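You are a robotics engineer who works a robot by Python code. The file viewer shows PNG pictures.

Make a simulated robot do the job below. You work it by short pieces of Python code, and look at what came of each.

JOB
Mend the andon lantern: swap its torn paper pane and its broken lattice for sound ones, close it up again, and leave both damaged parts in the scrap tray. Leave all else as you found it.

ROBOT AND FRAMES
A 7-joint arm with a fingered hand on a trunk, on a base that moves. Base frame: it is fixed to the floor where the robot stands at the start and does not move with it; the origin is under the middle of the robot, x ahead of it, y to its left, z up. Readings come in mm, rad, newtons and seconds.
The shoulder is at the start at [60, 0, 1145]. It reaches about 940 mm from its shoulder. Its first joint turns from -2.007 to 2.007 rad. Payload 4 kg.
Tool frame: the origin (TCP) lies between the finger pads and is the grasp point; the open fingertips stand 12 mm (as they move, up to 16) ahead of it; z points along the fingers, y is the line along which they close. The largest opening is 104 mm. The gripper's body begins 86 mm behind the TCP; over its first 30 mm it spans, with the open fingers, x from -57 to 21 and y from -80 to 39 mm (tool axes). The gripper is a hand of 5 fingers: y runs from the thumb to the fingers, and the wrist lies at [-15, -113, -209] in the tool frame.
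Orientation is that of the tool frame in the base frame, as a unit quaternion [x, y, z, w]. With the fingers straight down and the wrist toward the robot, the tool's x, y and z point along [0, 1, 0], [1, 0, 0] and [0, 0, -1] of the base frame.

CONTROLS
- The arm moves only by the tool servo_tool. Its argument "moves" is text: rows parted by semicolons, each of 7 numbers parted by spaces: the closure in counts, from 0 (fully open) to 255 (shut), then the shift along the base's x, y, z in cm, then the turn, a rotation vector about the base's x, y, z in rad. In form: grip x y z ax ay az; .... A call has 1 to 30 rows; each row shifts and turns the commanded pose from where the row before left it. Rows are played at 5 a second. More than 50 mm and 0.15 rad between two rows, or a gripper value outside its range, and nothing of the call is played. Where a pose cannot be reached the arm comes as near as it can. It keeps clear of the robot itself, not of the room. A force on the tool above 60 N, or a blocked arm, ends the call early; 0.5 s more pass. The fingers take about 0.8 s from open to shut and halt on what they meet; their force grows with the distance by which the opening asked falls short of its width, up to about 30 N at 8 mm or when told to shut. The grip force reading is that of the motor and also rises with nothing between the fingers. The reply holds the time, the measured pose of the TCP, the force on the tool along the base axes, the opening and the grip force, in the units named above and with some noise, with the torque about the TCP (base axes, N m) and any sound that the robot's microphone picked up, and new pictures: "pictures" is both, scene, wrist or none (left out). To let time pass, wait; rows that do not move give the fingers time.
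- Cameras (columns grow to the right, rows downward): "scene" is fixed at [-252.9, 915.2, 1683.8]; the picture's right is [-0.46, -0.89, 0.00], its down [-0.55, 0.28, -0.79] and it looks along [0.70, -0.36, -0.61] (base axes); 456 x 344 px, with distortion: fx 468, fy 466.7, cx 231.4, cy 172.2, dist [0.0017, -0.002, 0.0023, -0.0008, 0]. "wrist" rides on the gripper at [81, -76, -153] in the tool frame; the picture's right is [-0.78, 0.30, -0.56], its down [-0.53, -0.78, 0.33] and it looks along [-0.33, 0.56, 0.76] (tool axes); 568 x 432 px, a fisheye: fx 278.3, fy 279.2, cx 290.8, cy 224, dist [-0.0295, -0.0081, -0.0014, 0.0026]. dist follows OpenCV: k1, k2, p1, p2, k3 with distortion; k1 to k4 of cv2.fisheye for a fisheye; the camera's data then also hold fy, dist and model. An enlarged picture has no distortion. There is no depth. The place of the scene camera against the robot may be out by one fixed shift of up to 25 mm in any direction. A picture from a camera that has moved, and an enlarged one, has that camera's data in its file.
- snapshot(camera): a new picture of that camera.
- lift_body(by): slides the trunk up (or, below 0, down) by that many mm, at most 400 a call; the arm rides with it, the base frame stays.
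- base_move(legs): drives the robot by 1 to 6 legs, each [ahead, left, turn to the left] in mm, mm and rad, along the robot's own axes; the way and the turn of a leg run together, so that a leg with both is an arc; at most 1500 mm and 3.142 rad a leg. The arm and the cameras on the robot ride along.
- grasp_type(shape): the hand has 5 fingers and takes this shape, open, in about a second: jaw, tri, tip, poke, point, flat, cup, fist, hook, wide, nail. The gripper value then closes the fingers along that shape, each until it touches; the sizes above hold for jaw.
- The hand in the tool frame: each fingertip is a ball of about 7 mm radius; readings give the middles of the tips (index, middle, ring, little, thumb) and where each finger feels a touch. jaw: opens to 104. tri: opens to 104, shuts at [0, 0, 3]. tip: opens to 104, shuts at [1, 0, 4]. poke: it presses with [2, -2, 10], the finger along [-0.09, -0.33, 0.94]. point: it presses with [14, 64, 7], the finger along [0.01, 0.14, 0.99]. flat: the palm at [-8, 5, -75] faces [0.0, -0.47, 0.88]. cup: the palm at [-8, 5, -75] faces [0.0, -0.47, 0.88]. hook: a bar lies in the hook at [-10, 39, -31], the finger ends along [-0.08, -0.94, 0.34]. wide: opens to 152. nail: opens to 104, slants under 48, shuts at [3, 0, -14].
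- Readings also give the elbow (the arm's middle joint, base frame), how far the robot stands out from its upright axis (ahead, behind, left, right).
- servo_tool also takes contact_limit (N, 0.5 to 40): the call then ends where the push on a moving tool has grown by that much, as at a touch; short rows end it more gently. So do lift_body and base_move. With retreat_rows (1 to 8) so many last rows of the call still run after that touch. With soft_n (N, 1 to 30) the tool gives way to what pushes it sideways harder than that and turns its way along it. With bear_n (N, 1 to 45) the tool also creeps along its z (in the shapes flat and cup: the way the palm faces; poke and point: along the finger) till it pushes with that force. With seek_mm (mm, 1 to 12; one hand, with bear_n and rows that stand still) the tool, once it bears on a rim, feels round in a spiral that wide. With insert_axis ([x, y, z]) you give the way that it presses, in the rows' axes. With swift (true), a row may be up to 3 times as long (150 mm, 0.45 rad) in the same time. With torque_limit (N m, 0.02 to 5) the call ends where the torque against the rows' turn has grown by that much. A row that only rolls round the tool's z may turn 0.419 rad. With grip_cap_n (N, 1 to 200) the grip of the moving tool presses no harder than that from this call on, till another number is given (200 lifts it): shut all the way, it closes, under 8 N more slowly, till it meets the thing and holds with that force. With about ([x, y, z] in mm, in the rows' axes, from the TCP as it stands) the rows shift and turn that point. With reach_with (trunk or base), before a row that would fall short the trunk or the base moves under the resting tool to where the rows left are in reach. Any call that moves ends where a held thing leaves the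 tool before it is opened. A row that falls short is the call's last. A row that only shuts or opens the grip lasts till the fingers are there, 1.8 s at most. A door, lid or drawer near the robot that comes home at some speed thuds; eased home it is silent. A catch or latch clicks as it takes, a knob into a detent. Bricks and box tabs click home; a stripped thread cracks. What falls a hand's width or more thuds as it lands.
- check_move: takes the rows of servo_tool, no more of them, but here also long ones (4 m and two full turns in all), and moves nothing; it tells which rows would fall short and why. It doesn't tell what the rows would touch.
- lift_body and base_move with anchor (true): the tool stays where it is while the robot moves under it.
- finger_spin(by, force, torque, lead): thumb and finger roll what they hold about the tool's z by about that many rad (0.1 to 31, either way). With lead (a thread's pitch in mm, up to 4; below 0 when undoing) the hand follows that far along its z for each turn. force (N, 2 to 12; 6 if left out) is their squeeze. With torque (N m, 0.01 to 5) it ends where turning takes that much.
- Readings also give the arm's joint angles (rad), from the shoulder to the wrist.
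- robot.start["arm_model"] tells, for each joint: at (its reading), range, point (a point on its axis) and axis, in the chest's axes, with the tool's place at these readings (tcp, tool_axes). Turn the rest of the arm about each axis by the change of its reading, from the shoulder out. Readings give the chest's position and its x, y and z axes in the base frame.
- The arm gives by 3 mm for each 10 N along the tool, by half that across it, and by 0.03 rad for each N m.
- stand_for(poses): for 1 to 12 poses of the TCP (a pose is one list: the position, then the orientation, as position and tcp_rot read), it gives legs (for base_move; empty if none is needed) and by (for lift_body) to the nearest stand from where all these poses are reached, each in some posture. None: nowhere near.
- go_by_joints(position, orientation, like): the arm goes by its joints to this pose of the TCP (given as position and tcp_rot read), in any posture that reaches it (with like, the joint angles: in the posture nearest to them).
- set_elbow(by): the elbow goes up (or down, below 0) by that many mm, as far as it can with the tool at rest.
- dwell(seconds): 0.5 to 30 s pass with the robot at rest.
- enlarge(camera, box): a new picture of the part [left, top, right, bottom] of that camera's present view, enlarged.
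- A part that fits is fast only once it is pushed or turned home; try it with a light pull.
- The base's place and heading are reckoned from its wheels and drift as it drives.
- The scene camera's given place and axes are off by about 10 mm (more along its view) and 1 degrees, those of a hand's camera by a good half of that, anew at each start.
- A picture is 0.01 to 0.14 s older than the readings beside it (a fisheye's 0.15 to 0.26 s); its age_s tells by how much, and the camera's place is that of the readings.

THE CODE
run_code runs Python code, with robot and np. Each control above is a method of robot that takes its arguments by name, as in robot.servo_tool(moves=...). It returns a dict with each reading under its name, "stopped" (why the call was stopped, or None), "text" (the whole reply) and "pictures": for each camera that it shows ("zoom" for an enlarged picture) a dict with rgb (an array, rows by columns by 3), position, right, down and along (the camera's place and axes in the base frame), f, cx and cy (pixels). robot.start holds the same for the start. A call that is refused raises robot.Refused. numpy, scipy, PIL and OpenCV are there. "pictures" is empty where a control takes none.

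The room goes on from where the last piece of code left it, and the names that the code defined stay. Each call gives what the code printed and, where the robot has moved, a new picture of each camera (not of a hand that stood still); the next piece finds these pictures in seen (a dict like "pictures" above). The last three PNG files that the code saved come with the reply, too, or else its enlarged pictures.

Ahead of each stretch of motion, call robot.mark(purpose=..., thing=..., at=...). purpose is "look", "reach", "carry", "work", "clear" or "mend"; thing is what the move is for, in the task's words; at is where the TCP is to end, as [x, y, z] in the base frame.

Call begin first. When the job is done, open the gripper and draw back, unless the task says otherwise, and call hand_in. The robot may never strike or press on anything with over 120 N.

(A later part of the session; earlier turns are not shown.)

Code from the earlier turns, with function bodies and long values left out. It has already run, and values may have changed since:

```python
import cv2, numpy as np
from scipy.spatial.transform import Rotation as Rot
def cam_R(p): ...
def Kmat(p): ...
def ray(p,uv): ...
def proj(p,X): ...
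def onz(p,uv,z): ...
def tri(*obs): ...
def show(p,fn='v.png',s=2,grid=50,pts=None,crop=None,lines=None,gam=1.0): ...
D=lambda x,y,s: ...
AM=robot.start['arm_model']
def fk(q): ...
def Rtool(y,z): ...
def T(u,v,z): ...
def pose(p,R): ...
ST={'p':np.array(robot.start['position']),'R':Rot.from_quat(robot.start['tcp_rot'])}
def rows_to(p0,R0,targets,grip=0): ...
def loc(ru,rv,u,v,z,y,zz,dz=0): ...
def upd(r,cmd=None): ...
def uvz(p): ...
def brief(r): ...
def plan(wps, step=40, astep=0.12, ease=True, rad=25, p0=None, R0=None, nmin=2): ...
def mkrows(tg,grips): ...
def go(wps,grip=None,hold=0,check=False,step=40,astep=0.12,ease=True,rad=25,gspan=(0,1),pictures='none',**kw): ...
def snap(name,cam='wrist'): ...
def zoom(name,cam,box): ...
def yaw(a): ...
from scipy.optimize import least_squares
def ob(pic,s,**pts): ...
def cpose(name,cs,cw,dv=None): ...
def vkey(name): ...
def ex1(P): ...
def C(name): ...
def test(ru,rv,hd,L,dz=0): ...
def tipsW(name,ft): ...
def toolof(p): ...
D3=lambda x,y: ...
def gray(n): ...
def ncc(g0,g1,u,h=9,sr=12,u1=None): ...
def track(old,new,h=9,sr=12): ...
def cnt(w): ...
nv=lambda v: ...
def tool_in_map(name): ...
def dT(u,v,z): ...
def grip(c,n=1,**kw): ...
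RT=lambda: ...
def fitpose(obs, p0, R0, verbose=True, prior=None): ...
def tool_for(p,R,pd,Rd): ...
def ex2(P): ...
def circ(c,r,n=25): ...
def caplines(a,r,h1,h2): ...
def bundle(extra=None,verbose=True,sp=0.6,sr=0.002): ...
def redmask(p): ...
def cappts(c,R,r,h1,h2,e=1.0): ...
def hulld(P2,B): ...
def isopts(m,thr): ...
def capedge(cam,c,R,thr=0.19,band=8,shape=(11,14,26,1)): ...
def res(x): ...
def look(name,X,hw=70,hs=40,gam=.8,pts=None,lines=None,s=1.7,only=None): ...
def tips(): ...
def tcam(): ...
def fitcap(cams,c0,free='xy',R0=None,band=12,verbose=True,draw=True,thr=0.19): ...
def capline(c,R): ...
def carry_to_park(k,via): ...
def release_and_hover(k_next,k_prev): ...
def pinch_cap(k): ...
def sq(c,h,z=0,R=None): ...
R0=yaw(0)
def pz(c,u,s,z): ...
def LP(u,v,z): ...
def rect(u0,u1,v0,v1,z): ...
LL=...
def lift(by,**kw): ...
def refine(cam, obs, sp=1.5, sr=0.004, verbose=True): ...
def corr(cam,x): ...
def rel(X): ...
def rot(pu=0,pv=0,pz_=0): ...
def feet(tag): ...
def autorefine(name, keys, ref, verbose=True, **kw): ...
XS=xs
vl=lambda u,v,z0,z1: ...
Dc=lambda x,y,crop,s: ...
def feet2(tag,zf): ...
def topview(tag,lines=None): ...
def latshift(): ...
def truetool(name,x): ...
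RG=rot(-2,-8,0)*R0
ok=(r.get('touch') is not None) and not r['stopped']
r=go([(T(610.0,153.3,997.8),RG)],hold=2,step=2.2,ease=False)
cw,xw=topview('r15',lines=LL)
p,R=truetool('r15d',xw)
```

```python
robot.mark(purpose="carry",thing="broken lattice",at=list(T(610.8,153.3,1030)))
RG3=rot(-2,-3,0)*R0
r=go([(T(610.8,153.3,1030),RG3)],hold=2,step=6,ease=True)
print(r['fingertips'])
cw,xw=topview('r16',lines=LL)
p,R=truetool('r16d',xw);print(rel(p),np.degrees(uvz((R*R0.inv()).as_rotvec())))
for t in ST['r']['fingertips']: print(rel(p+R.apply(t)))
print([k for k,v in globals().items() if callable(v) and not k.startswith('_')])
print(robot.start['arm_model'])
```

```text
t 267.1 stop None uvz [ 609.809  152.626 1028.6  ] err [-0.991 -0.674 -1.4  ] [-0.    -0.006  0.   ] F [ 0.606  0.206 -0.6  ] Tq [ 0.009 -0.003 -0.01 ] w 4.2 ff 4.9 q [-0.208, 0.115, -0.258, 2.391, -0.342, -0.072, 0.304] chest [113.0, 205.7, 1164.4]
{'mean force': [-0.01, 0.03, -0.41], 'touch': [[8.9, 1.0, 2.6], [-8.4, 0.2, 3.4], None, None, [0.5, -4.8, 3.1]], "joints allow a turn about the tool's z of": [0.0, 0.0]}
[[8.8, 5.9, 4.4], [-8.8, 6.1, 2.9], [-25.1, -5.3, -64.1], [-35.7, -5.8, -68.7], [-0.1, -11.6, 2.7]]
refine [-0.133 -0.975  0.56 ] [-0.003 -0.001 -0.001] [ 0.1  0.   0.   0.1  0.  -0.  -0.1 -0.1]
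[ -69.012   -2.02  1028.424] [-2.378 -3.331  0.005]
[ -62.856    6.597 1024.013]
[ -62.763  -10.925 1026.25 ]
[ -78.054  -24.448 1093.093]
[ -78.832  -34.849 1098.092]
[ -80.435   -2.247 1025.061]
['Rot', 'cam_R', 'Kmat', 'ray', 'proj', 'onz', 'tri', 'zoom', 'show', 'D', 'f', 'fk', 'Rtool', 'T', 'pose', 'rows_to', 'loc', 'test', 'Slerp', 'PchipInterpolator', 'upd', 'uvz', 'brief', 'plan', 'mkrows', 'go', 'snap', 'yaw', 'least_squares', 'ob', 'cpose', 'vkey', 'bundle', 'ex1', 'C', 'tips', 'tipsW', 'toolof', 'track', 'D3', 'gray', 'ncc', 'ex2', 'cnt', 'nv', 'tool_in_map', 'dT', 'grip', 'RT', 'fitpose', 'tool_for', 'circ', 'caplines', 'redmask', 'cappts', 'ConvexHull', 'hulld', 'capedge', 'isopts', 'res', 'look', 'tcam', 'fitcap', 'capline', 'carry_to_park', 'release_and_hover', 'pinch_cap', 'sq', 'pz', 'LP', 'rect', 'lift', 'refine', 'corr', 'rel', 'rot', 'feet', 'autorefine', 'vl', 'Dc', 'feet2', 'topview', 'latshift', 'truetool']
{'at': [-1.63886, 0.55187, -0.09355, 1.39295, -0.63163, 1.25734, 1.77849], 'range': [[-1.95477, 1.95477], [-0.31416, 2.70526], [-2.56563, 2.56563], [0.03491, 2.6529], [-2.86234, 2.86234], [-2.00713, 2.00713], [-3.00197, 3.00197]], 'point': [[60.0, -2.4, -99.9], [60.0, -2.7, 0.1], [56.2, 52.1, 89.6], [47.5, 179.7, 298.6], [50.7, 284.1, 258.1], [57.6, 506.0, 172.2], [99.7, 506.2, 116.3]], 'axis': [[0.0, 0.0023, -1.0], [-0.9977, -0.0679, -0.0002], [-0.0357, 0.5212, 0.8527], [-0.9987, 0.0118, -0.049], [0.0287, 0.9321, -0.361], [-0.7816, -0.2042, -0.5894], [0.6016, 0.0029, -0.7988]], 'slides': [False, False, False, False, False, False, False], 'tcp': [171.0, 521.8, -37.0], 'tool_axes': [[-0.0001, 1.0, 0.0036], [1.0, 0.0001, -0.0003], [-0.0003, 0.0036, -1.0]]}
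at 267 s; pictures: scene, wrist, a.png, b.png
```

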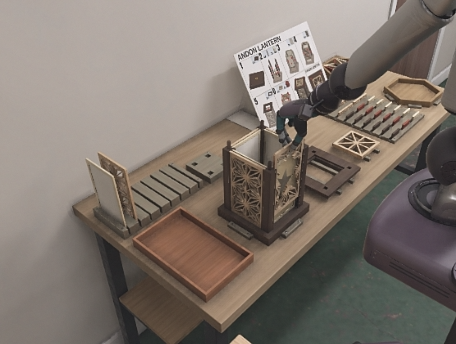

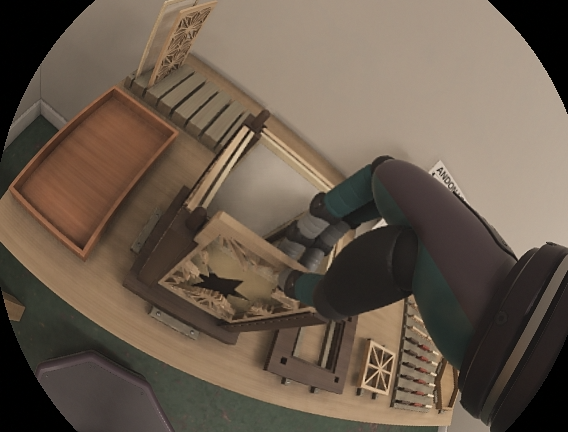

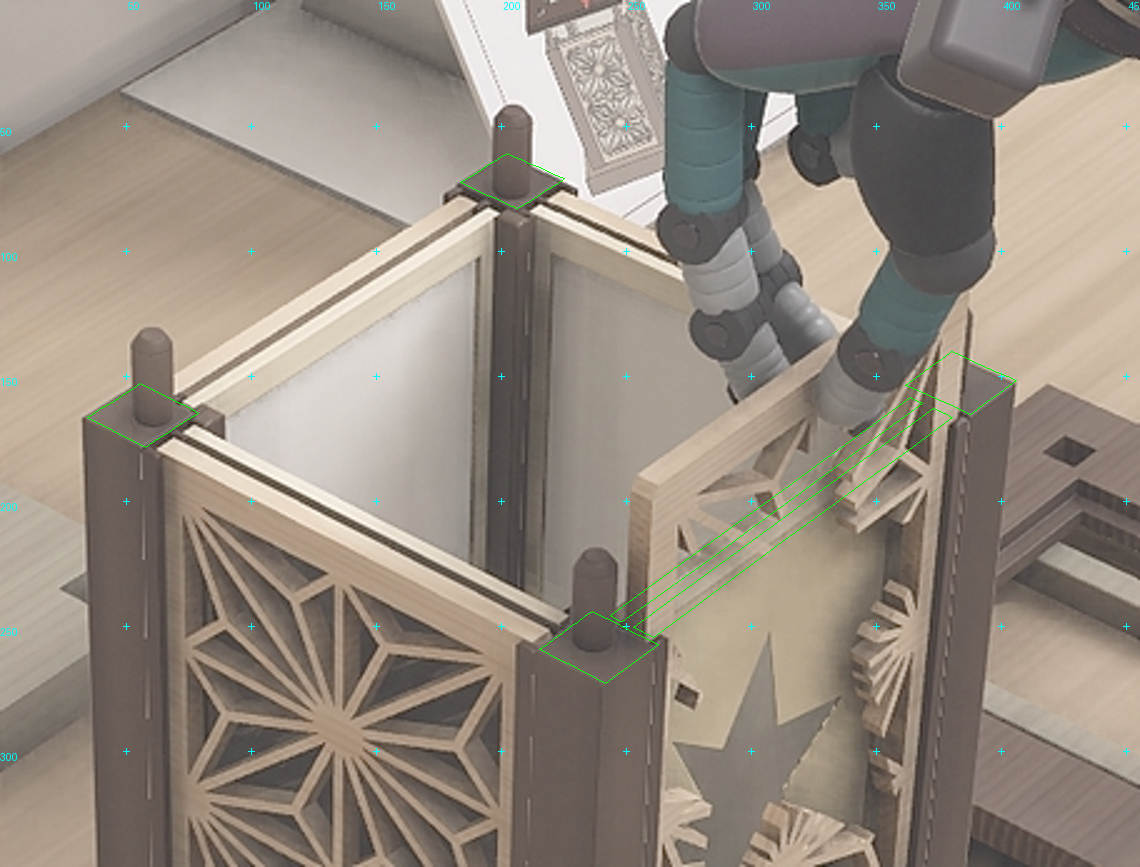

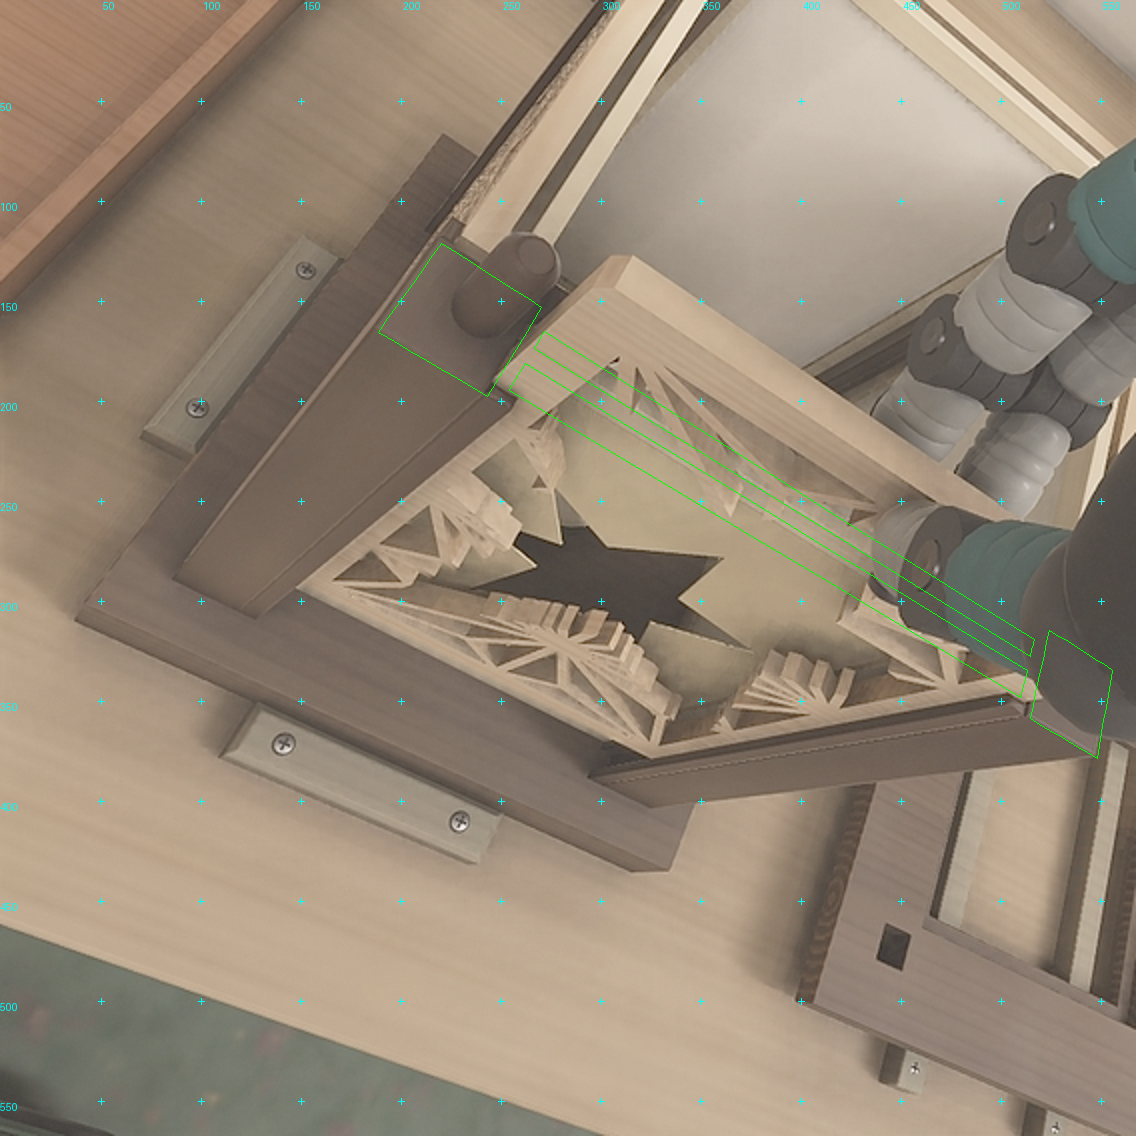

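```python
snap('now_w');zoom('trayw','wrist',[0,60,220,280]);show(C('trayw'),'a.png',s=1.8,gam=.7)
zoom('trays','scene',[120,195,265,305]);show(corr(C('trays'),XS),'b.png',s=2.4,gam=.7)
```

```text
at 267 s; pictures: a.png, b.png
```

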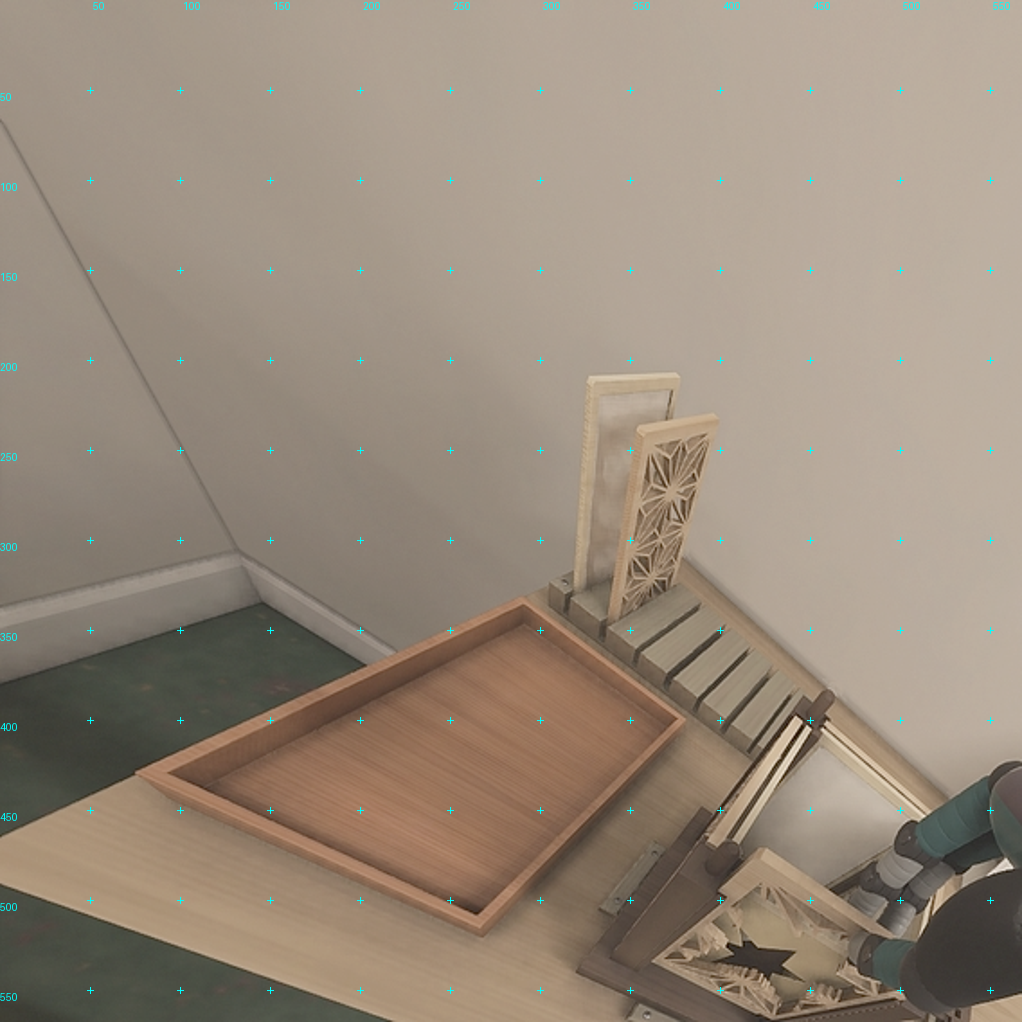

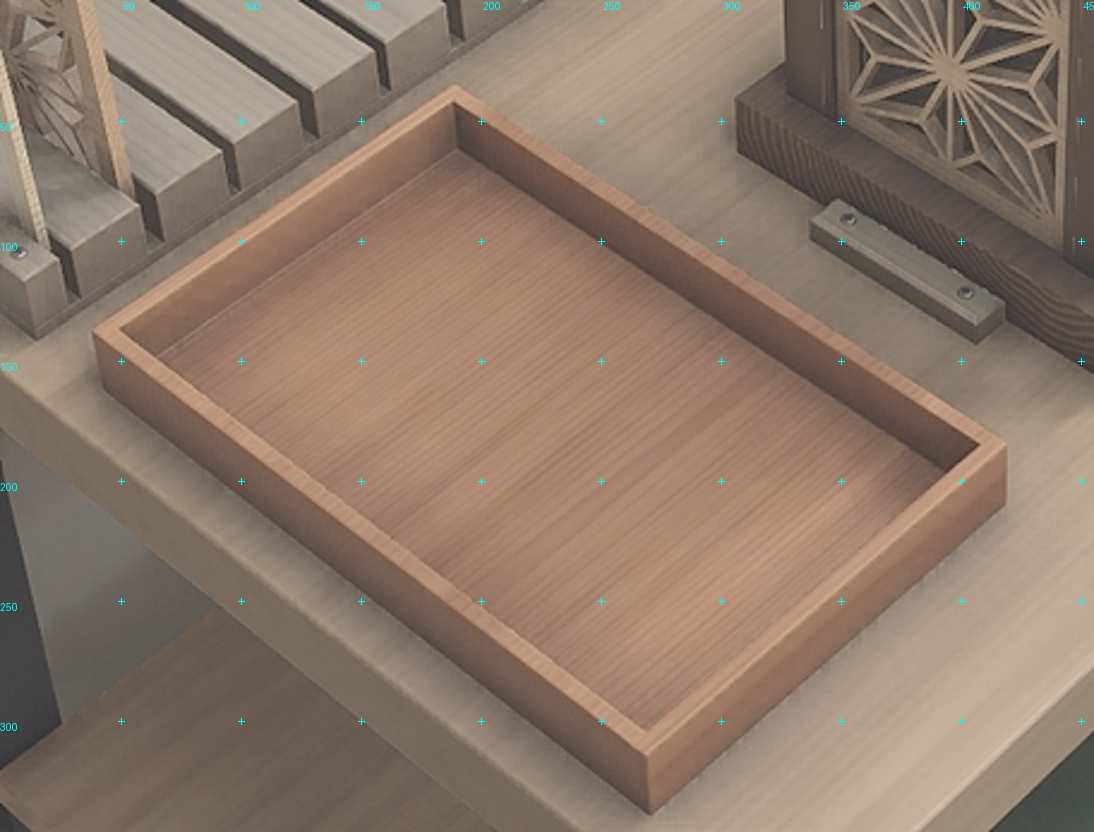

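```python
cs=corr(C('trays'),XS); cwt=corr(C('trayw'),xw)
S=lambda x,y:D(x,y,2.4); W=lambda x,y:D(x,y,1.8)
for nm,s_,w_ in [('FR',(457,86),(685,719)),('FL',(93,333),(524,597)),('NL',(650,756),(136,773)),('NR',(1007,446),(483,936))]:
    X,e=tri((cs,S(*s_)),(cwt,W(*w_)));print(nm,uvz(X),e,uvz(onz(cs,S(*s_),787)))
print('inner',[uvz(onz(cs,S(*q),787)) for q in [(455,99),(119,328),(645,736),(981,443)]])
for z in [763,765,767]: print('floor FR',uvz(onz(cs,S(458,149),z)))
print('outer bottom',uvz(onz(cs,S(652,815),759.3)))
RNG=np.array(AM['range'])
def chestT(z=None):
    r=ST['r'];c=np.array(r['chest position'],float);A=np.array(r['chest axes']).T
    if z is not None:c=c.copy();c[2]=z
    return c,A
def FK(q,z=None):
    c,A=chestT(z);p,R,pts=fk(q);return c+A@p,A@R,c+pts@A.T
print(FK(ST['r']['joint angles'])[0],ST['p'])
def IK(p,R,qs,z=None,w=3.):
    def res(q):
        a,B,_=FK(q,z);return np.r_[a-p,300*Rot.from_matrix(B@R.as_matrix().T).as_rotvec(),w*(q-qs)]
    s=least_squares(res,np.clip(qs,RNG[:,0]+.021,RNG[:,1]-.021),bounds=(RNG[:,0]+.02,RNG[:,1]-.02));return s.x,np.linalg.norm(s.fun[:6])
def sim(tg,q,z=None,every=1):
    for i,(p,R) in enumerate(tg):
        q1,e=IK(p,R,q,z);dq=np.abs(q1-q).max();q=q1
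        if i%every==0 or i==len(tg)-1 or e>1: print(uvz(p).round(),'e %.1f dq %.2f'%(e,dq),q.round(2),'wr',uvz(FK(q,z)[2][5]).round(),'el',uvz(FK(q,z)[2][3]).round())
    return q
def laypose(a,ub=838,v=395,zb=767,L=196):
    # a = panel's angle from the vertical, top toward the robot
    a_=np.radians(a);return T(ub-L*np.sin(a_),v,zb+L*np.cos(a_)), rot(0,-a,0)*R0
q=np.array(ST['r']['joint angles'])
for z in [1164,1100,1050]:
    print('chest',z)
    tg=plan([(T(610.8,153.3,1225),R0),(T(700,395,1215),R0),laypose(0),laypose(20),laypose(40),laypose(55),laypose(68)],step=45,astep=.14,ease=False)
    sim(tg,q,z,every=2)
```

```text
FR [849.419 311.884 790.918] [0.1, 0.1] [853.055 309.051 787.   ]
FL [853.619 478.663 787.046] [0.2, 0.2] [853.442 478.695 787.   ]
NL [583.776 478.725 788.945] [0.3, 0.3] [584.591 477.682 787.   ]
NR [583.327 308.182 784.976] [2.5, 2.5] [584.658 310.258 787.   ]
inner [array([848.294, 314.455, 787.   ]), array([848.6  , 471.245, 787.   ]), array([590.986, 473.402, 787.   ]), array([591.95 , 314.938, 787.   ])]
floor FR [848.063 315.841 763.   ]
floor FR [846.343 317.207 765.   ]
floor FR [844.624 318.573 767.   ]
outer bottom [584.602 478.728 759.3  ]
[ 521.538  349.859 1028.696] [ 521.7  350.7 1028.6]
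chest 1164
[ 611.  153. 1075.] e 0.2 dq 0.29 [-0.26 -0.02 -0.29  2.32 -0.06  0.15  0.01] wr [ 489.  144. 1280.] el [ 229.  150. 1514.]
[ 611.  153. 1165.] e 0.0 dq 0.17 [-0.25 -0.19 -0.26  2.15 -0.09  0.51  0.04] wr [ 494.  141. 1372.] el [ 171.  135. 1508.]
[ 621.  181. 1224.] e 0.0 dq 0.10 [-0.26 -0.21 -0.18  1.99 -0.13  0.72  0.14] wr [ 507.  166. 1433.] el [ 167.  133. 1507.]
[ 652.  265. 1220.] e 0.0 dq 0.16 [-0.33 -0.06 -0.02  1.88 -0.29  0.73  0.47] wr [ 539.  250. 1430.] el [ 215.  145. 1513.]
[ 683.  349. 1217.] e 0.0 dq 0.11 [-0.45  0.12  0.05  1.7  -0.43  0.79  0.72] wr [ 570.  334. 1426.] el [ 273.  170. 1512.]
[ 720.  395. 1179.] e 0.0 dq 0.08 [-0.51  0.3   0.05  1.6  -0.51  0.75  0.84] wr [ 606.  380. 1389.] el [ 325.  202. 1499.]
[ 763.  395. 1101.] e 0.0 dq 0.10 [-0.5   0.48 -0.    1.58 -0.57  0.57  0.9 ] wr [ 649.  380. 1310.] el [ 378.  231. 1474.]
[ 806.  395. 1022.] e 0.0 dq 0.11 [-0.49  0.69 -0.05  1.49 -0.61  0.44  0.95] wr [ 692.  380. 1231.] el [ 433.  259. 1433.]
[824. 395. 961.] e 0.0 dq 0.20 [-0.63  0.85 -0.27  1.49 -0.65  0.23  1.12] wr [ 697.  380. 1161.] el [ 447.  309. 1396.]
[771. 395. 950.] e 0.0 dq 0.27 [-1.3   1.13 -0.99  1.83 -0.22 -0.23  1.27] wr [ 593.  380. 1108.] el [ 321.  458. 1313.]
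[724. 395. 924.] e 0.0 dq 0.26 [-1.66  1.63 -1.17  1.99  0.3  -0.36  1.38] wr [ 509.  380. 1026.] el [ 202.  500. 1144.]
[684. 395. 887.] e 0.3 dq 0.90 [-1.92  1.97 -1.04  1.95  1.46 -0.36  0.66] wr [450. 380. 926.] el [ 124.  455. 1029.]
[656. 395. 840.] e 0.0 dq 0.24 [-1.87  2.02 -0.78  1.72  1.94 -0.9   0.27] wr [420. 380. 814.] el [ 141.  454. 1013.]
chest 1100
[ 611.  153. 1075.] e 0.1 dq 0.47 [-0.31 -0.17 -0.31  2.22 -0.17  0.39  0.11] wr [ 489.  144. 1280.] el [ 181.  134. 1445.]
[ 611.  153. 1165.] e 0.0 dq 0.16 [-0.32 -0.26 -0.3   2.01 -0.14  0.72  0.08] wr [ 494.  141. 1372.] el [ 151.  123. 1438.]
[ 621.  181. 1224.] e 0.0 dq 0.08 [-0.34 -0.23 -0.24  1.82 -0.15  0.91  0.15] wr [ 507.  166. 1433.] el [ 160.  124. 1441.]
[ 652.  265. 1220.] e 0.0 dq 0.13 [-0.41 -0.09 -0.09  1.72 -0.25  0.91  0.41] wr [ 539.  250. 1430.] el [ 207.  139. 1449.]
[ 683.  349. 1217.] e 0.0 dq 0.10 [-0.51  0.09 -0.01  1.55 -0.36  0.95  0.63] wr [ 570.  334. 1426.] el [ 263.  167. 1449.]
[ 720.  395. 1179.] e 0.0 dq 0.08 [-0.55  0.25 -0.01  1.46 -0.41  0.9   0.72] wr [ 606.  380. 1389.] el [ 311.  199. 1439.]
[ 763.  395. 1101.] e 0.0 dq 0.09 [-0.52  0.41 -0.03  1.48 -0.44  0.71  0.76] wr [ 649.  380. 1310.] el [ 357.  222. 1421.]
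[ 806.  395. 1022.] e 0.0 dq 0.10 [-0.5   0.6  -0.06  1.44 -0.46  0.56  0.79] wr [ 692.  380. 1231.] el [ 409.  248. 1389.]
[824. 395. 961.] e 0.0 dq 0.15 [-0.6   0.72 -0.21  1.48 -0.53  0.35  0.94] wr [ 697.  380. 1161.] el [ 427.  283. 1363.]
[771. 395. 950.] e 0.1 dq 0.35 [-1.29  0.93 -1.    1.84 -0.3  -0.13  1.18] wr [ 593.  380. 1108.] el [ 311.  422. 1311.]
[724. 395. 924.] e 0.0 dq 0.26 [-1.66  1.42 -1.23  2.05  0.17 -0.36  1.29] wr [ 509.  380. 1026.] el [ 205.  497. 1154.]
[684. 395. 887.] e 0.2 dq 0.64 [-1.93  1.89 -1.16  2.07  1.08 -0.3   0.95] wr [450. 380. 926.] el [116. 463. 992.]
[656. 395. 840.] e 0.0 dq 0.24 [-1.91  1.91 -0.85  1.89  1.83 -0.81  0.33] wr [420. 380. 814.] el [125. 464. 983.]
chest 1050
[ 611.  153. 1075.] e 0.1 dq 0.64 [-0.31 -0.24 -0.29  2.12 -0.17  0.57  0.11] wr [ 489.  144. 1280.] el [ 157.  127. 1390.]
[ 611.  153. 1165.] e 0.0 dq 0.15 [-0.32 -0.28 -0.29  1.88 -0.14  0.87  0.07] wr [ 494.  141. 1372.] el [ 145.  121. 1386.]
[ 621.  181. 1224.] e 0.0 dq 0.07 [-0.35 -0.23 -0.23  1.67 -0.14  1.05  0.13] wr [ 507.  166. 1433.] el [ 162.  125. 1391.]
[ 652.  265. 1220.] e 0.0 dq 0.12 [-0.42 -0.09 -0.1   1.57 -0.23  1.05  0.37] wr [ 539.  250. 1430.] el [ 208.  139. 1399.]
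[ 683.  349. 1217.] e 0.0 dq 0.09 [-0.51  0.09 -0.02  1.4  -0.33  1.09  0.57] wr [ 570.  334. 1426.] el [ 263.  167. 1399.]
[ 720.  395. 1179.] e 0.0 dq 0.08 [-0.55  0.24 -0.01  1.33 -0.38  1.03  0.66] wr [ 606.  380. 1389.] el [ 308.  197. 1390.]
[ 763.  395. 1101.] e 0.0 dq 0.09 [-0.52  0.37 -0.03  1.39 -0.39  0.84  0.68] wr [ 649.  380. 1310.] el [ 347.  216. 1376.]
[ 806.  395. 1022.] e 0.0 dq 0.09 [-0.49  0.54 -0.05  1.38 -0.4   0.67  0.71] wr [ 692.  380. 1231.] el [ 395.  238. 1350.]
[824. 395. 961.] e 0.0 dq 0.15 [-0.56  0.64 -0.16  1.44 -0.49  0.46  0.84] wr [ 697.  380. 1161.] el [ 413.  265. 1331.]
[771. 395. 950.] e 0.4 dq 1.18 [-0.88  0.56 -0.41  1.83 -1.76  0.32  2.26] wr [ 593.  380. 1108.] el [ 353.  295. 1348.]
[724. 395. 924.] e 0.0 dq 0.26 [-0.91  0.62 -0.26  2.07 -2.27  0.84  2.88] wr [ 509.  380. 1026.] el [ 359.  313. 1336.]
[684. 395. 887.] e 0.1 dq 0.39 [-0.68  0.88  0.13  2.14 -2.37  1.54  2.98] wr [450. 380. 926.] el [ 445.  324. 1272.]
[656. 395. 840.] e 22.3 dq 0.13 [-0.63  1.22  0.24  2.01 -2.45  1.99  2.98] wr [429. 389. 830.] el [ 500.  348. 1171.]
at 267 s; pictures: none, as the robot has not moved
```

```python
RG4=rot(-2,-1,0)*R0
wp=[(T(610.5,153.3,1242),RG4),(T(612,290,1235),RG4),(T(620,391,1120),RG4),(T(620,391,985),RG4)]
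go(wp,check=True,step=30)
def laypose(a,ph,ub=620,v=391,zb=766,L=192):
    a_=np.radians(a);return T(ub+L*np.sin(a_),v,zb+L*np.cos(a_)), rot(0,ph,0)*rot(-2,0,0)*R0
tg=plan(wp+[laypose(0,0),laypose(25,18),laypose(50,33),laypose(65,39),laypose(78,42)],step=45,astep=.14,ease=False)
sim(tg,np.array(ST['r']['joint angles']),None,every=2)
go(wp+[laypose(0,0),laypose(25,18),laypose(50,33),laypose(65,39),laypose(78,42)],check=True,step=49,ease=False)
```

```text
24 rows: every row is in reach
[ 611.  153. 1075.] e 0.2 dq 0.22 [-0.25 -0.02 -0.28  2.33 -0.13  0.14  0.08] wr [ 488.  146. 1279.] el [ 229.  150. 1514.]
[ 611.  153. 1165.] e 0.0 dq 0.17 [-0.25 -0.2  -0.25  2.17 -0.16  0.5   0.1 ] wr [ 491.  146. 1371.] el [ 169.  135. 1507.]
[ 611.  167. 1240.] e 0.0 dq 0.10 [-0.26 -0.26 -0.19  1.99 -0.17  0.76  0.14] wr [ 494.  160. 1447.] el [ 149.  129. 1503.]
[ 612.  255. 1237.] e 0.0 dq 0.18 [-0.29 -0.2   0.05  1.95 -0.33  0.79  0.49] wr [ 495.  248. 1444.] el [ 170.  132. 1508.]
[ 615.  326. 1194.] e 0.0 dq 0.18 [-0.36 -0.06  0.2   1.96 -0.53  0.74  0.85] wr [ 498.  319. 1401.] el [ 216.  144. 1514.]
[ 619.  384. 1126.] e 0.0 dq 0.19 [-0.47  0.14  0.24  1.97 -0.8   0.68  1.24] wr [ 502.  376. 1333.] el [ 279.  174. 1511.]
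[ 620.  391. 1038.] e 0.0 dq 0.22 [-0.58  0.32  0.15  2.05 -1.14  0.54  1.64] wr [ 503.  383. 1246.] el [ 328.  212. 1497.]
[628. 391. 957.] e 0.0 dq 0.11 [-0.62  0.54  0.07  2.04 -1.42  0.43  1.96] wr [ 520.  383. 1169.] el [ 382.  257. 1465.]
[700. 391. 938.] e 0.1 dq 0.34 [-0.17  0.79  0.46  1.64 -0.89  0.66  1.14] wr [ 655.  383. 1172.] el [ 481.  196. 1411.]
[768. 391. 885.] e 0.0 dq 0.30 [-0.1   1.18  0.58  1.08 -0.7   1.02  0.72] wr [ 789.  383. 1123.] el [ 558.  187. 1298.]
[808. 391. 806.] e 0.1 dq 0.31 [-0.21  1.56  0.61  0.47 -0.65  1.28  0.47] wr [ 864.  383. 1038.] el [ 578.  227. 1166.]
21 rows: every row is in reach
at 267 s; pictures: scene, wrist
```

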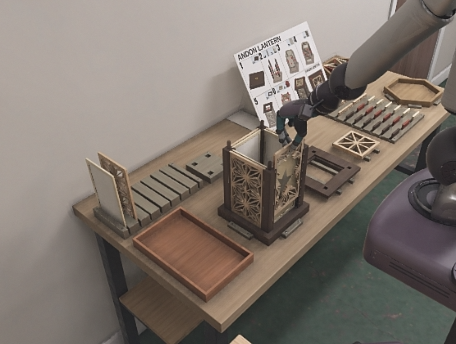

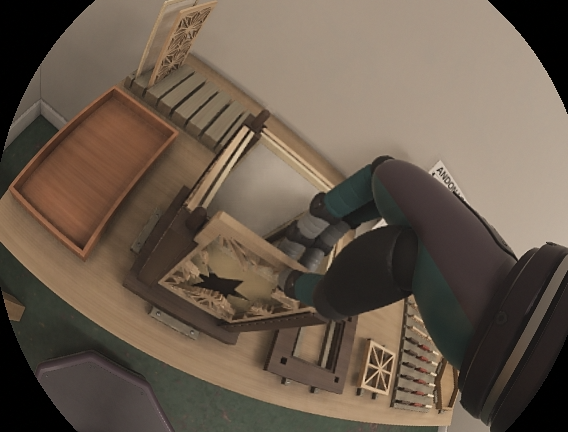

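```python
robot.mark(purpose="carry",thing="broken lattice",at=list(T(620,385,985)))
r=go([(T(610.8,153.3,1200),RG4)],hold=1,step=20)
print(r['fingertips'])
zoom('r17t','scene',[205,45,335,190]);show(corr(C('r17t'),XS),'a.png',s=2.2,gam=.65,lines=LL)
```

```text
t 270.0 stop None uvz [ 608.657  152.085 1198.4  ] err [-2.143 -1.215 -1.6  ] [0.    0.001 0.   ] F [-0.06   0.128 -0.1  ] Tq [-0.003 -0.009  0.02 ] w 4.2 ff 5.2 q [0.447, -0.248, 0.337, 2.087, 0.182, 0.632, -0.209] chest [112.6, 205.7, 1164.6]
{'touch': [[8.8, 0.7, 3.1], [-8.8, -0.5, 2.9], None, None, [-0.5, -4.6, 3.0]], "joints allow a turn about the tool's z of": [0.349, -3.142]}
[[8.8, 5.9, 4.4], [-8.8, 6.1, 2.9], [-25.1, -5.3, -64.1], [-35.7, -5.8, -68.7], [0.3, -10.2, 2.6]]
at 270 s; pictures: scene, wrist, a.png
```

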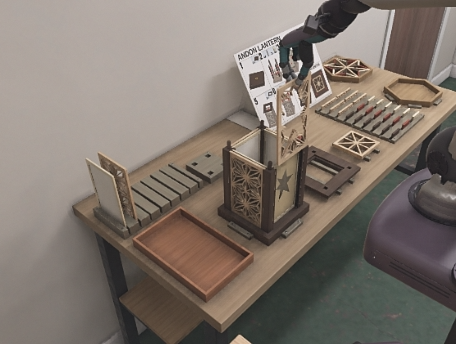

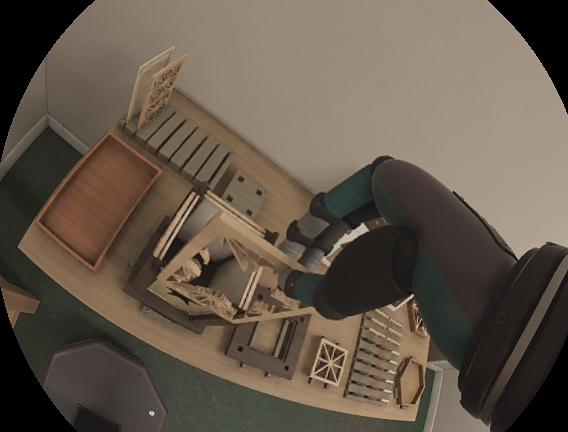

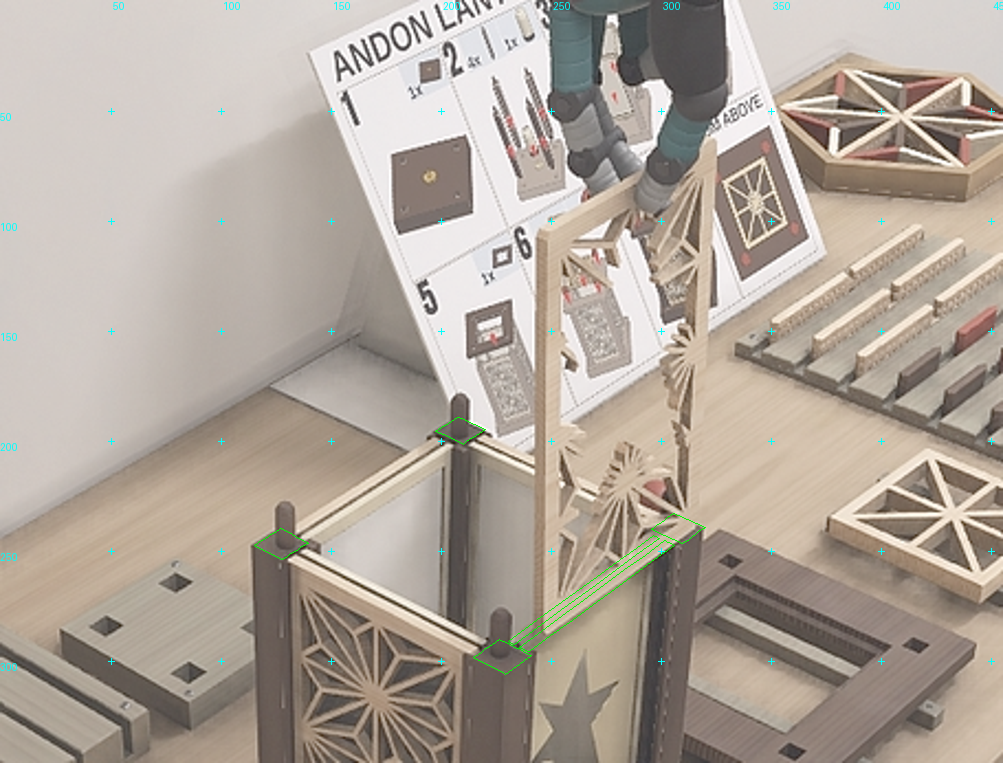

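```python
wp=[(T(610.5,153.3,1242),RG4),(T(614,290,1235),RG4),(T(624,385,1120),RG4),(T(624,385,980),RG4)]
c=go(wp,check=True,step=36)
if 'every row is in reach' in c['text']:
    r=go(wp,hold=2,step=36)
    print(r['fingertips'])
    zoom('l1s','scene',[120,150,265,305]);show(corr(C('l1s'),XS),'a.png',s=2.2,gam=.7,lines=[[T(621,327,780),T(621,443,780),T(621,443,980),T(621,327,980),T(621,327,780)]])
    zoom('l1w','wrist',[100,100,400,400]);show(C('l1w'),'b.png',s=1.8,gam=.7,lines=[[T(621,327,780),T(621,443,780),T(621,443,980),T(621,327,980),T(621,327,780)]])
```

```text
15 rows: every row is in reach
t 274.2 stop None uvz [622.754 383.348 978.7  ] err [-1.246 -1.652 -1.3  ] [-0.     0.003  0.002] F [ 0.324  0.308 -0.1  ] Tq [0.013 0.006 0.01 ] w 4.2 ff 5.1 q [0.017, 0.623, 0.84, 2.101, -1.679, 0.817, 2.004] chest [113.9, 206.0, 1164.1]
{'mean force': [0.06, -0.02, -0.43], 'touch': [[8.9, 1.2, 2.9], [-9.4, 1.6, 3.3], None, None, [0.3, -4.4, 2.1]], "joints allow a turn about the tool's z of": [3.142, -0.698]}
[[8.8, 5.9, 4.4], [-8.8, 6.1, 2.9], [-25.1, -5.3, -64.1], [-35.7, -5.8, -68.7], [0.3, -10.2, 2.6]]
at 274 s; pictures: scene, wrist, a.png, b.png
```

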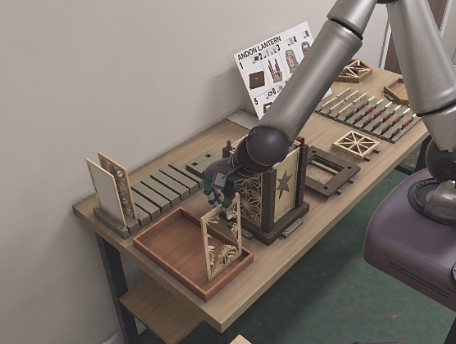

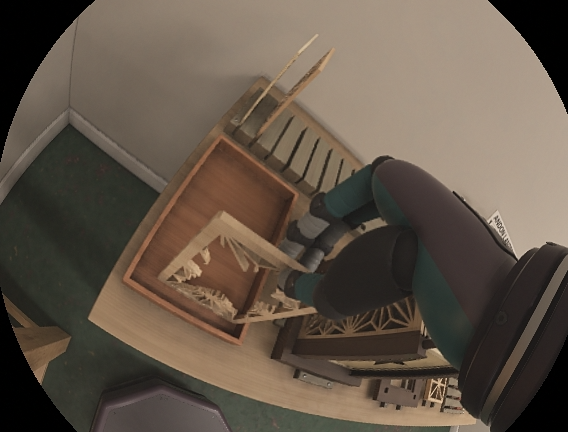

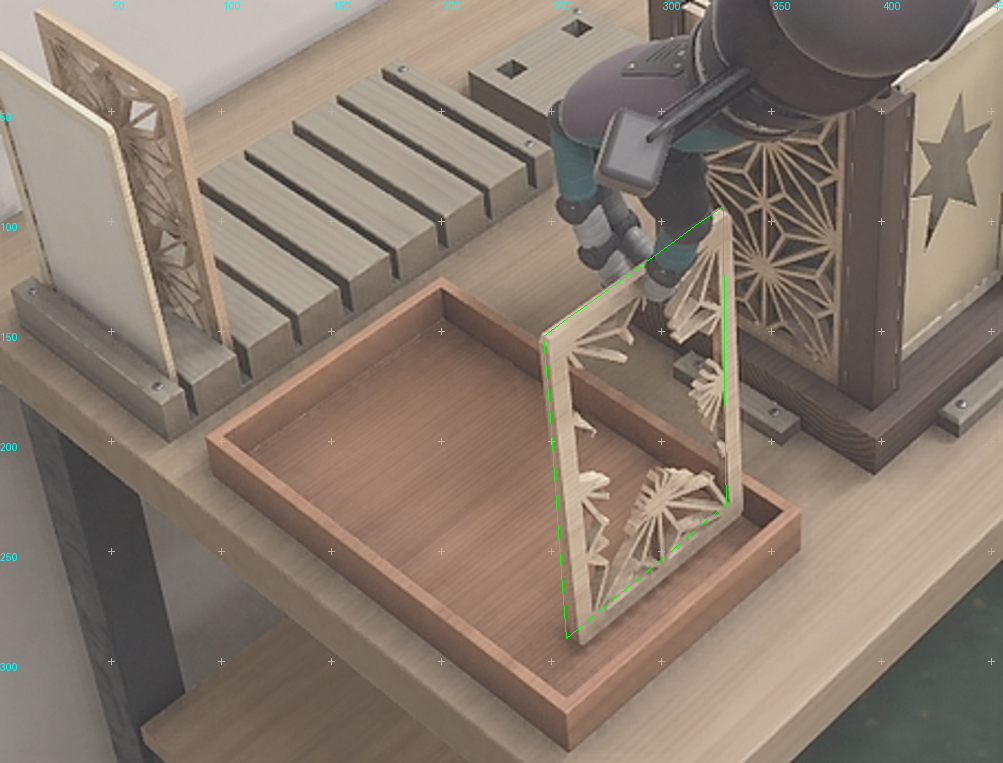

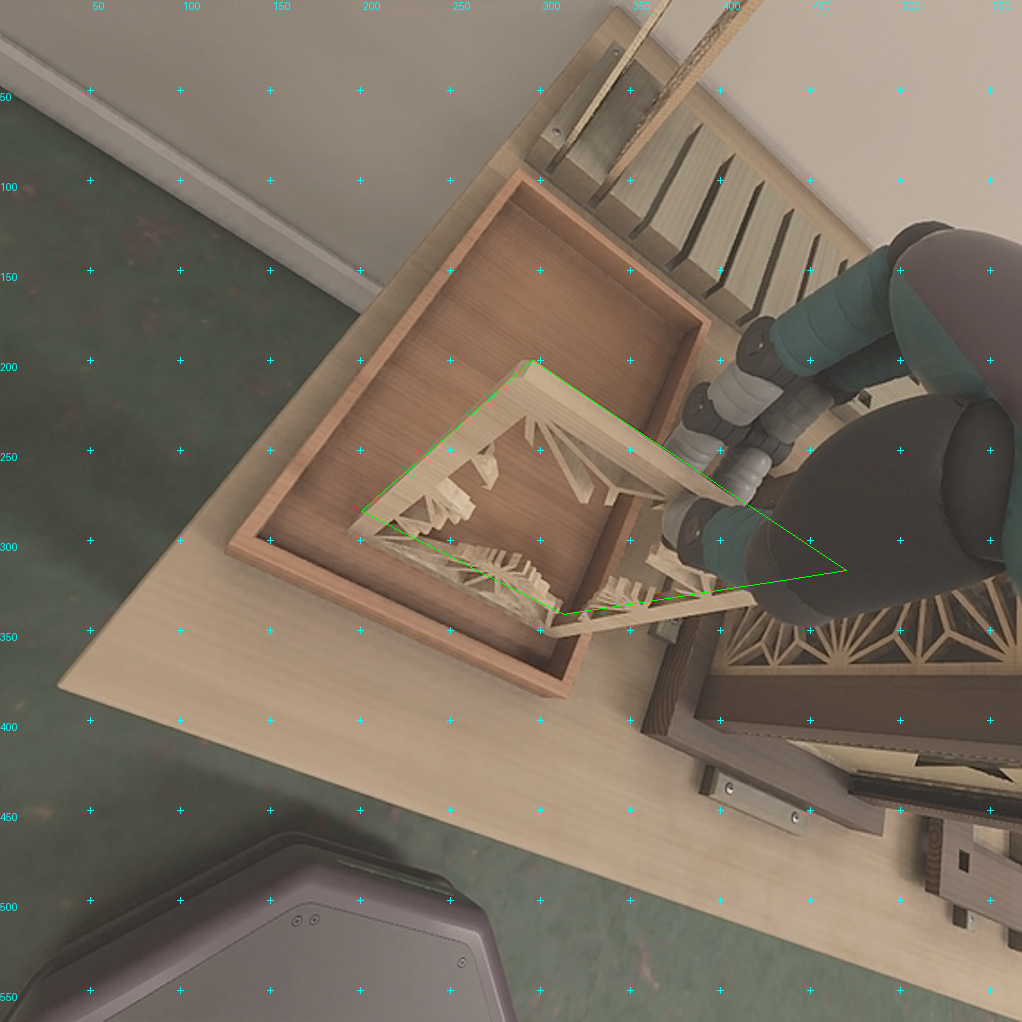

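```python
print(uvz(ST['r']['elbow']))
def laypose(a,ph,ub=616,v=386,zb=763,L=193,roll=-2):
    a_=np.radians(a);return T(ub+L*np.sin(a_),v,zb+L*np.cos(a_)), rot(0,ph,0)*rot(roll,0,0)*R0
robot.mark(purpose="carry",thing="broken lattice",at=list(laypose(75,40)[0]))
r=go([(T(624,386,956),rot(-2,0,0)*R0)],hold=1,step=7,grip_cap_n=2.5)
print(r['fingertips'])
wp=[laypose(a,ph) for a,ph in [(12,9),(24,18),(36,25),(48,31)]]
c=go(wp,check=True,step=30)
if not r['stopped'] and 'every row is in reach' in c['text']:
    r=go(wp,hold=1,step=30,astep=0.1)
    print(r['fingertips'],uvz(r['elbow']))
zoom('l2s','scene',[100,130,300,305]);show(corr(C('l2s'),XS),'a.png',s=2.2,gam=.7)
```

```text
[ 438.395  150.211 1450.1  ]
t 275.9 stop None uvz [623.084 385.143 955.3  ] err [-0.916 -0.857 -0.7  ] [ 0.002 -0.004  0.001] F [-0.745  0.588  1.9  ] Tq [ 0.013  0.006 -0.02 ] w 4.3 ff 2.4 q [-0.01, 0.688, 0.801, 2.093, -1.744, 0.824, 2.058] chest [113.9, 206.0, 1164.1]
{'touch': [[8.4, 0.8, 4.4], [-9.0, 0.3, 2.5], None, None, [0.1, -5.5, 3.0]], "joints allow a turn about the tool's z of": [3.142, -6.283]}
[[8.4, 7.3, 4.0], [-8.7, 6.5, 3.7], [-25.1, -6.0, -60.0], [-36.3, -7.3, -65.9], [0.2, -12.7, 3.4]]
8 rows: every row is in reach
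t 278.0 stop None uvz [757.732 384.676 890.7  ] err [-1.695 -1.324 -1.442] [-0.001  0.001 -0.001] F [0.734 0.266 0.   ] Tq [0.02  0.025 0.03 ] w 4.0 ff 2.5 q [0.065, 1.229, 0.894, 1.208, -1.065, 1.079, 0.913] chest [115.6, 205.6, 1162.9]
{'touch': [[7.8, 2.1, 2.4], [-9.5, 2.1, 1.6], None, None, [-0.2, -4.4, 4.6]], "joints allow a turn about the tool's z of": [1.396, -1.92]}
[[8.4, 7.3, 4.0], [-8.9, 7.2, 4.5], [-25.1, -6.0, -60.0], [-36.3, -7.3, -65.9], [0.0, -11.3, 2.6]] [ 566.958  131.421 1282.5  ]
at 278 s; pictures: scene, wrist, a.png
```

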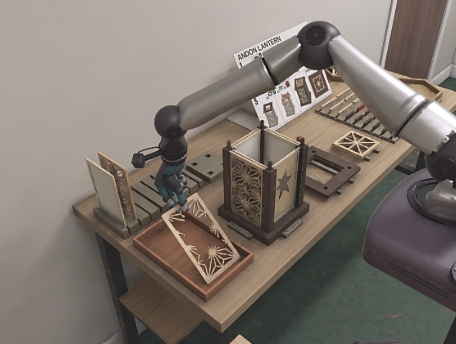

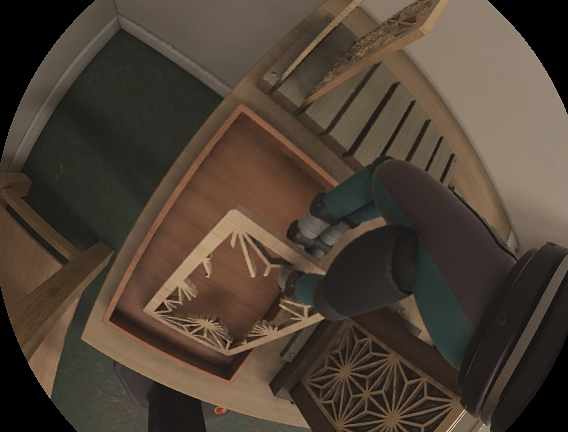

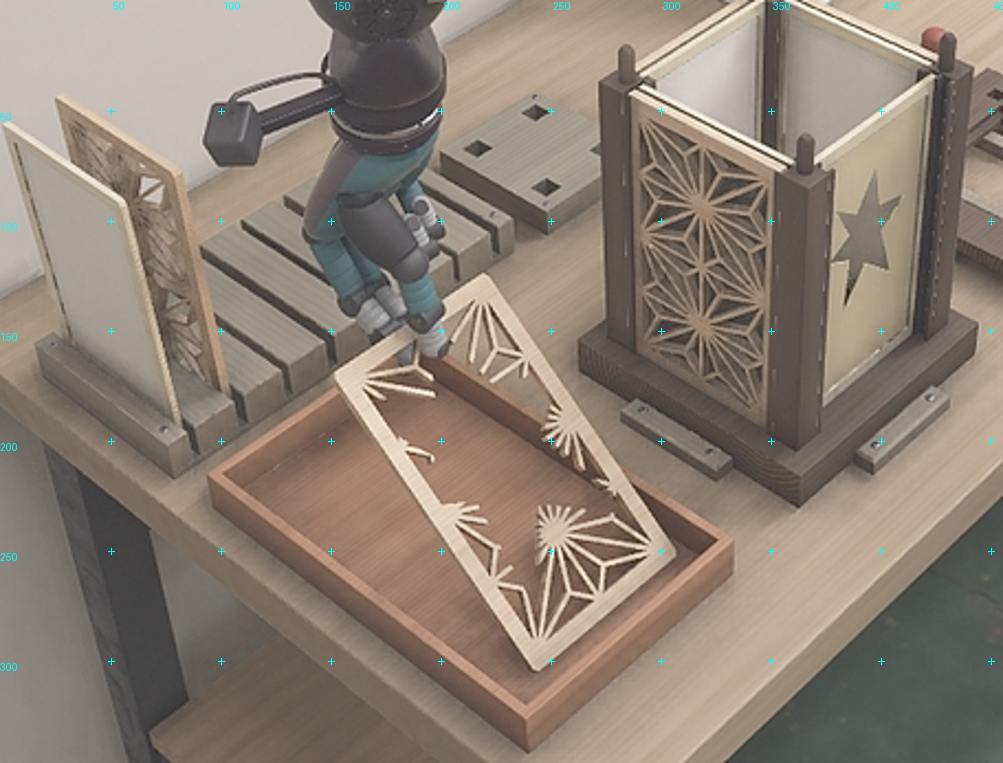

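```python
wp=[laypose(a,ph) for a,ph in [(58,35),(68,38),(77,39)]]
c=go(wp,check=True,step=26)
if 'every row is in reach' in c['text']:
    r=go(wp,hold=0,step=26,astep=0.1)
    print(r['fingertips'],uvz(r['elbow']))
    robot.mark(purpose="clear",thing="broken lattice",at=list(dT(6,0,-9)))
    r=go([(dT(6,0,-9),ST['cR'])],grip=cnt(26),hold=2,step=5,ease=False)
    print(r['fingertips'],r['text'][-300:])
zoom('l3s','scene',[100,130,300,305]);show(corr(C('l3s'),XS),'a.png',s=2.2,gam=.7)
```

```text
6 rows: every row is in reach
t 279.6 stop None uvz [802.013 384.524 806.8  ] err [-2.04  -1.476  0.384] [-0.002 -0.001  0.002] F [-1.732 -0.969  0.4  ] Tq [-0.034  0.14   0.01 ] w 4.7 ff 1.9 q [-0.079, 1.534, 0.867, 0.696, -0.974, 1.216, 0.62] chest [115.8, 205.9, 1162.9]
{'touch': [[9.7, 7.4, -4.0], [-8.9, 3.8, 1.0], None, None, [0.0, -8.4, 6.0]], "joints allow a turn about the tool's z of": [0.698, -1.047]}
[[9.4, 8.2, 3.7], [-9.0, 8.3, 3.5], [-25.1, -6.0, -60.0], [-36.3, -7.3, -65.9], [-0.3, -11.1, 3.1]] [ 583.556  183.266 1177.1  ]
t 281.2 stop None uvz [809.784 386.609 804.2  ] err [-0.27   0.609  6.784] [ 0.01  -0.032 -0.002] F [-6.722 -0.655 21.   ] Tq [-0.195 -0.982 -0.07 ] w 26.0 ff 0.1 q [-0.099, 1.548, 0.859, 0.654, -0.981, 1.201, 0.613] chest [113.3, 205.2, 1163.7]
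{'mean force': [-5.26, -2.31, 16.56], 'touch': [None, [-8.8, 48.2, -17.6], None, None, None], "joints allow a turn about the tool's z of": [0.524, -0.873]}
[[8.7, 19.8, 4.8], [-9.6, 19.1, 1.5], [-25.2, -6.6, -55.9], [-35.7, -7.5, -61.6], [-0.5, -21.0, 3.4]] urn about the tool's z of: [0.524, -0.873]
trunk travel left (down, up): [-745.0, 245.0]
robot x, y, heading: [110.3, 205.1, 0.351]
stands out: [726.0, 276.0, 281.0, 276.0]
chest position: [113.3, 205.2, 1163.7]
chest axes: [[0.939, 0.3439, 0.0002], [-0.3439, 0.939, -0.0006], [-0.0004, 0.0005, 1.0]]
at 281 s; pictures: scene, wrist, a.png
```

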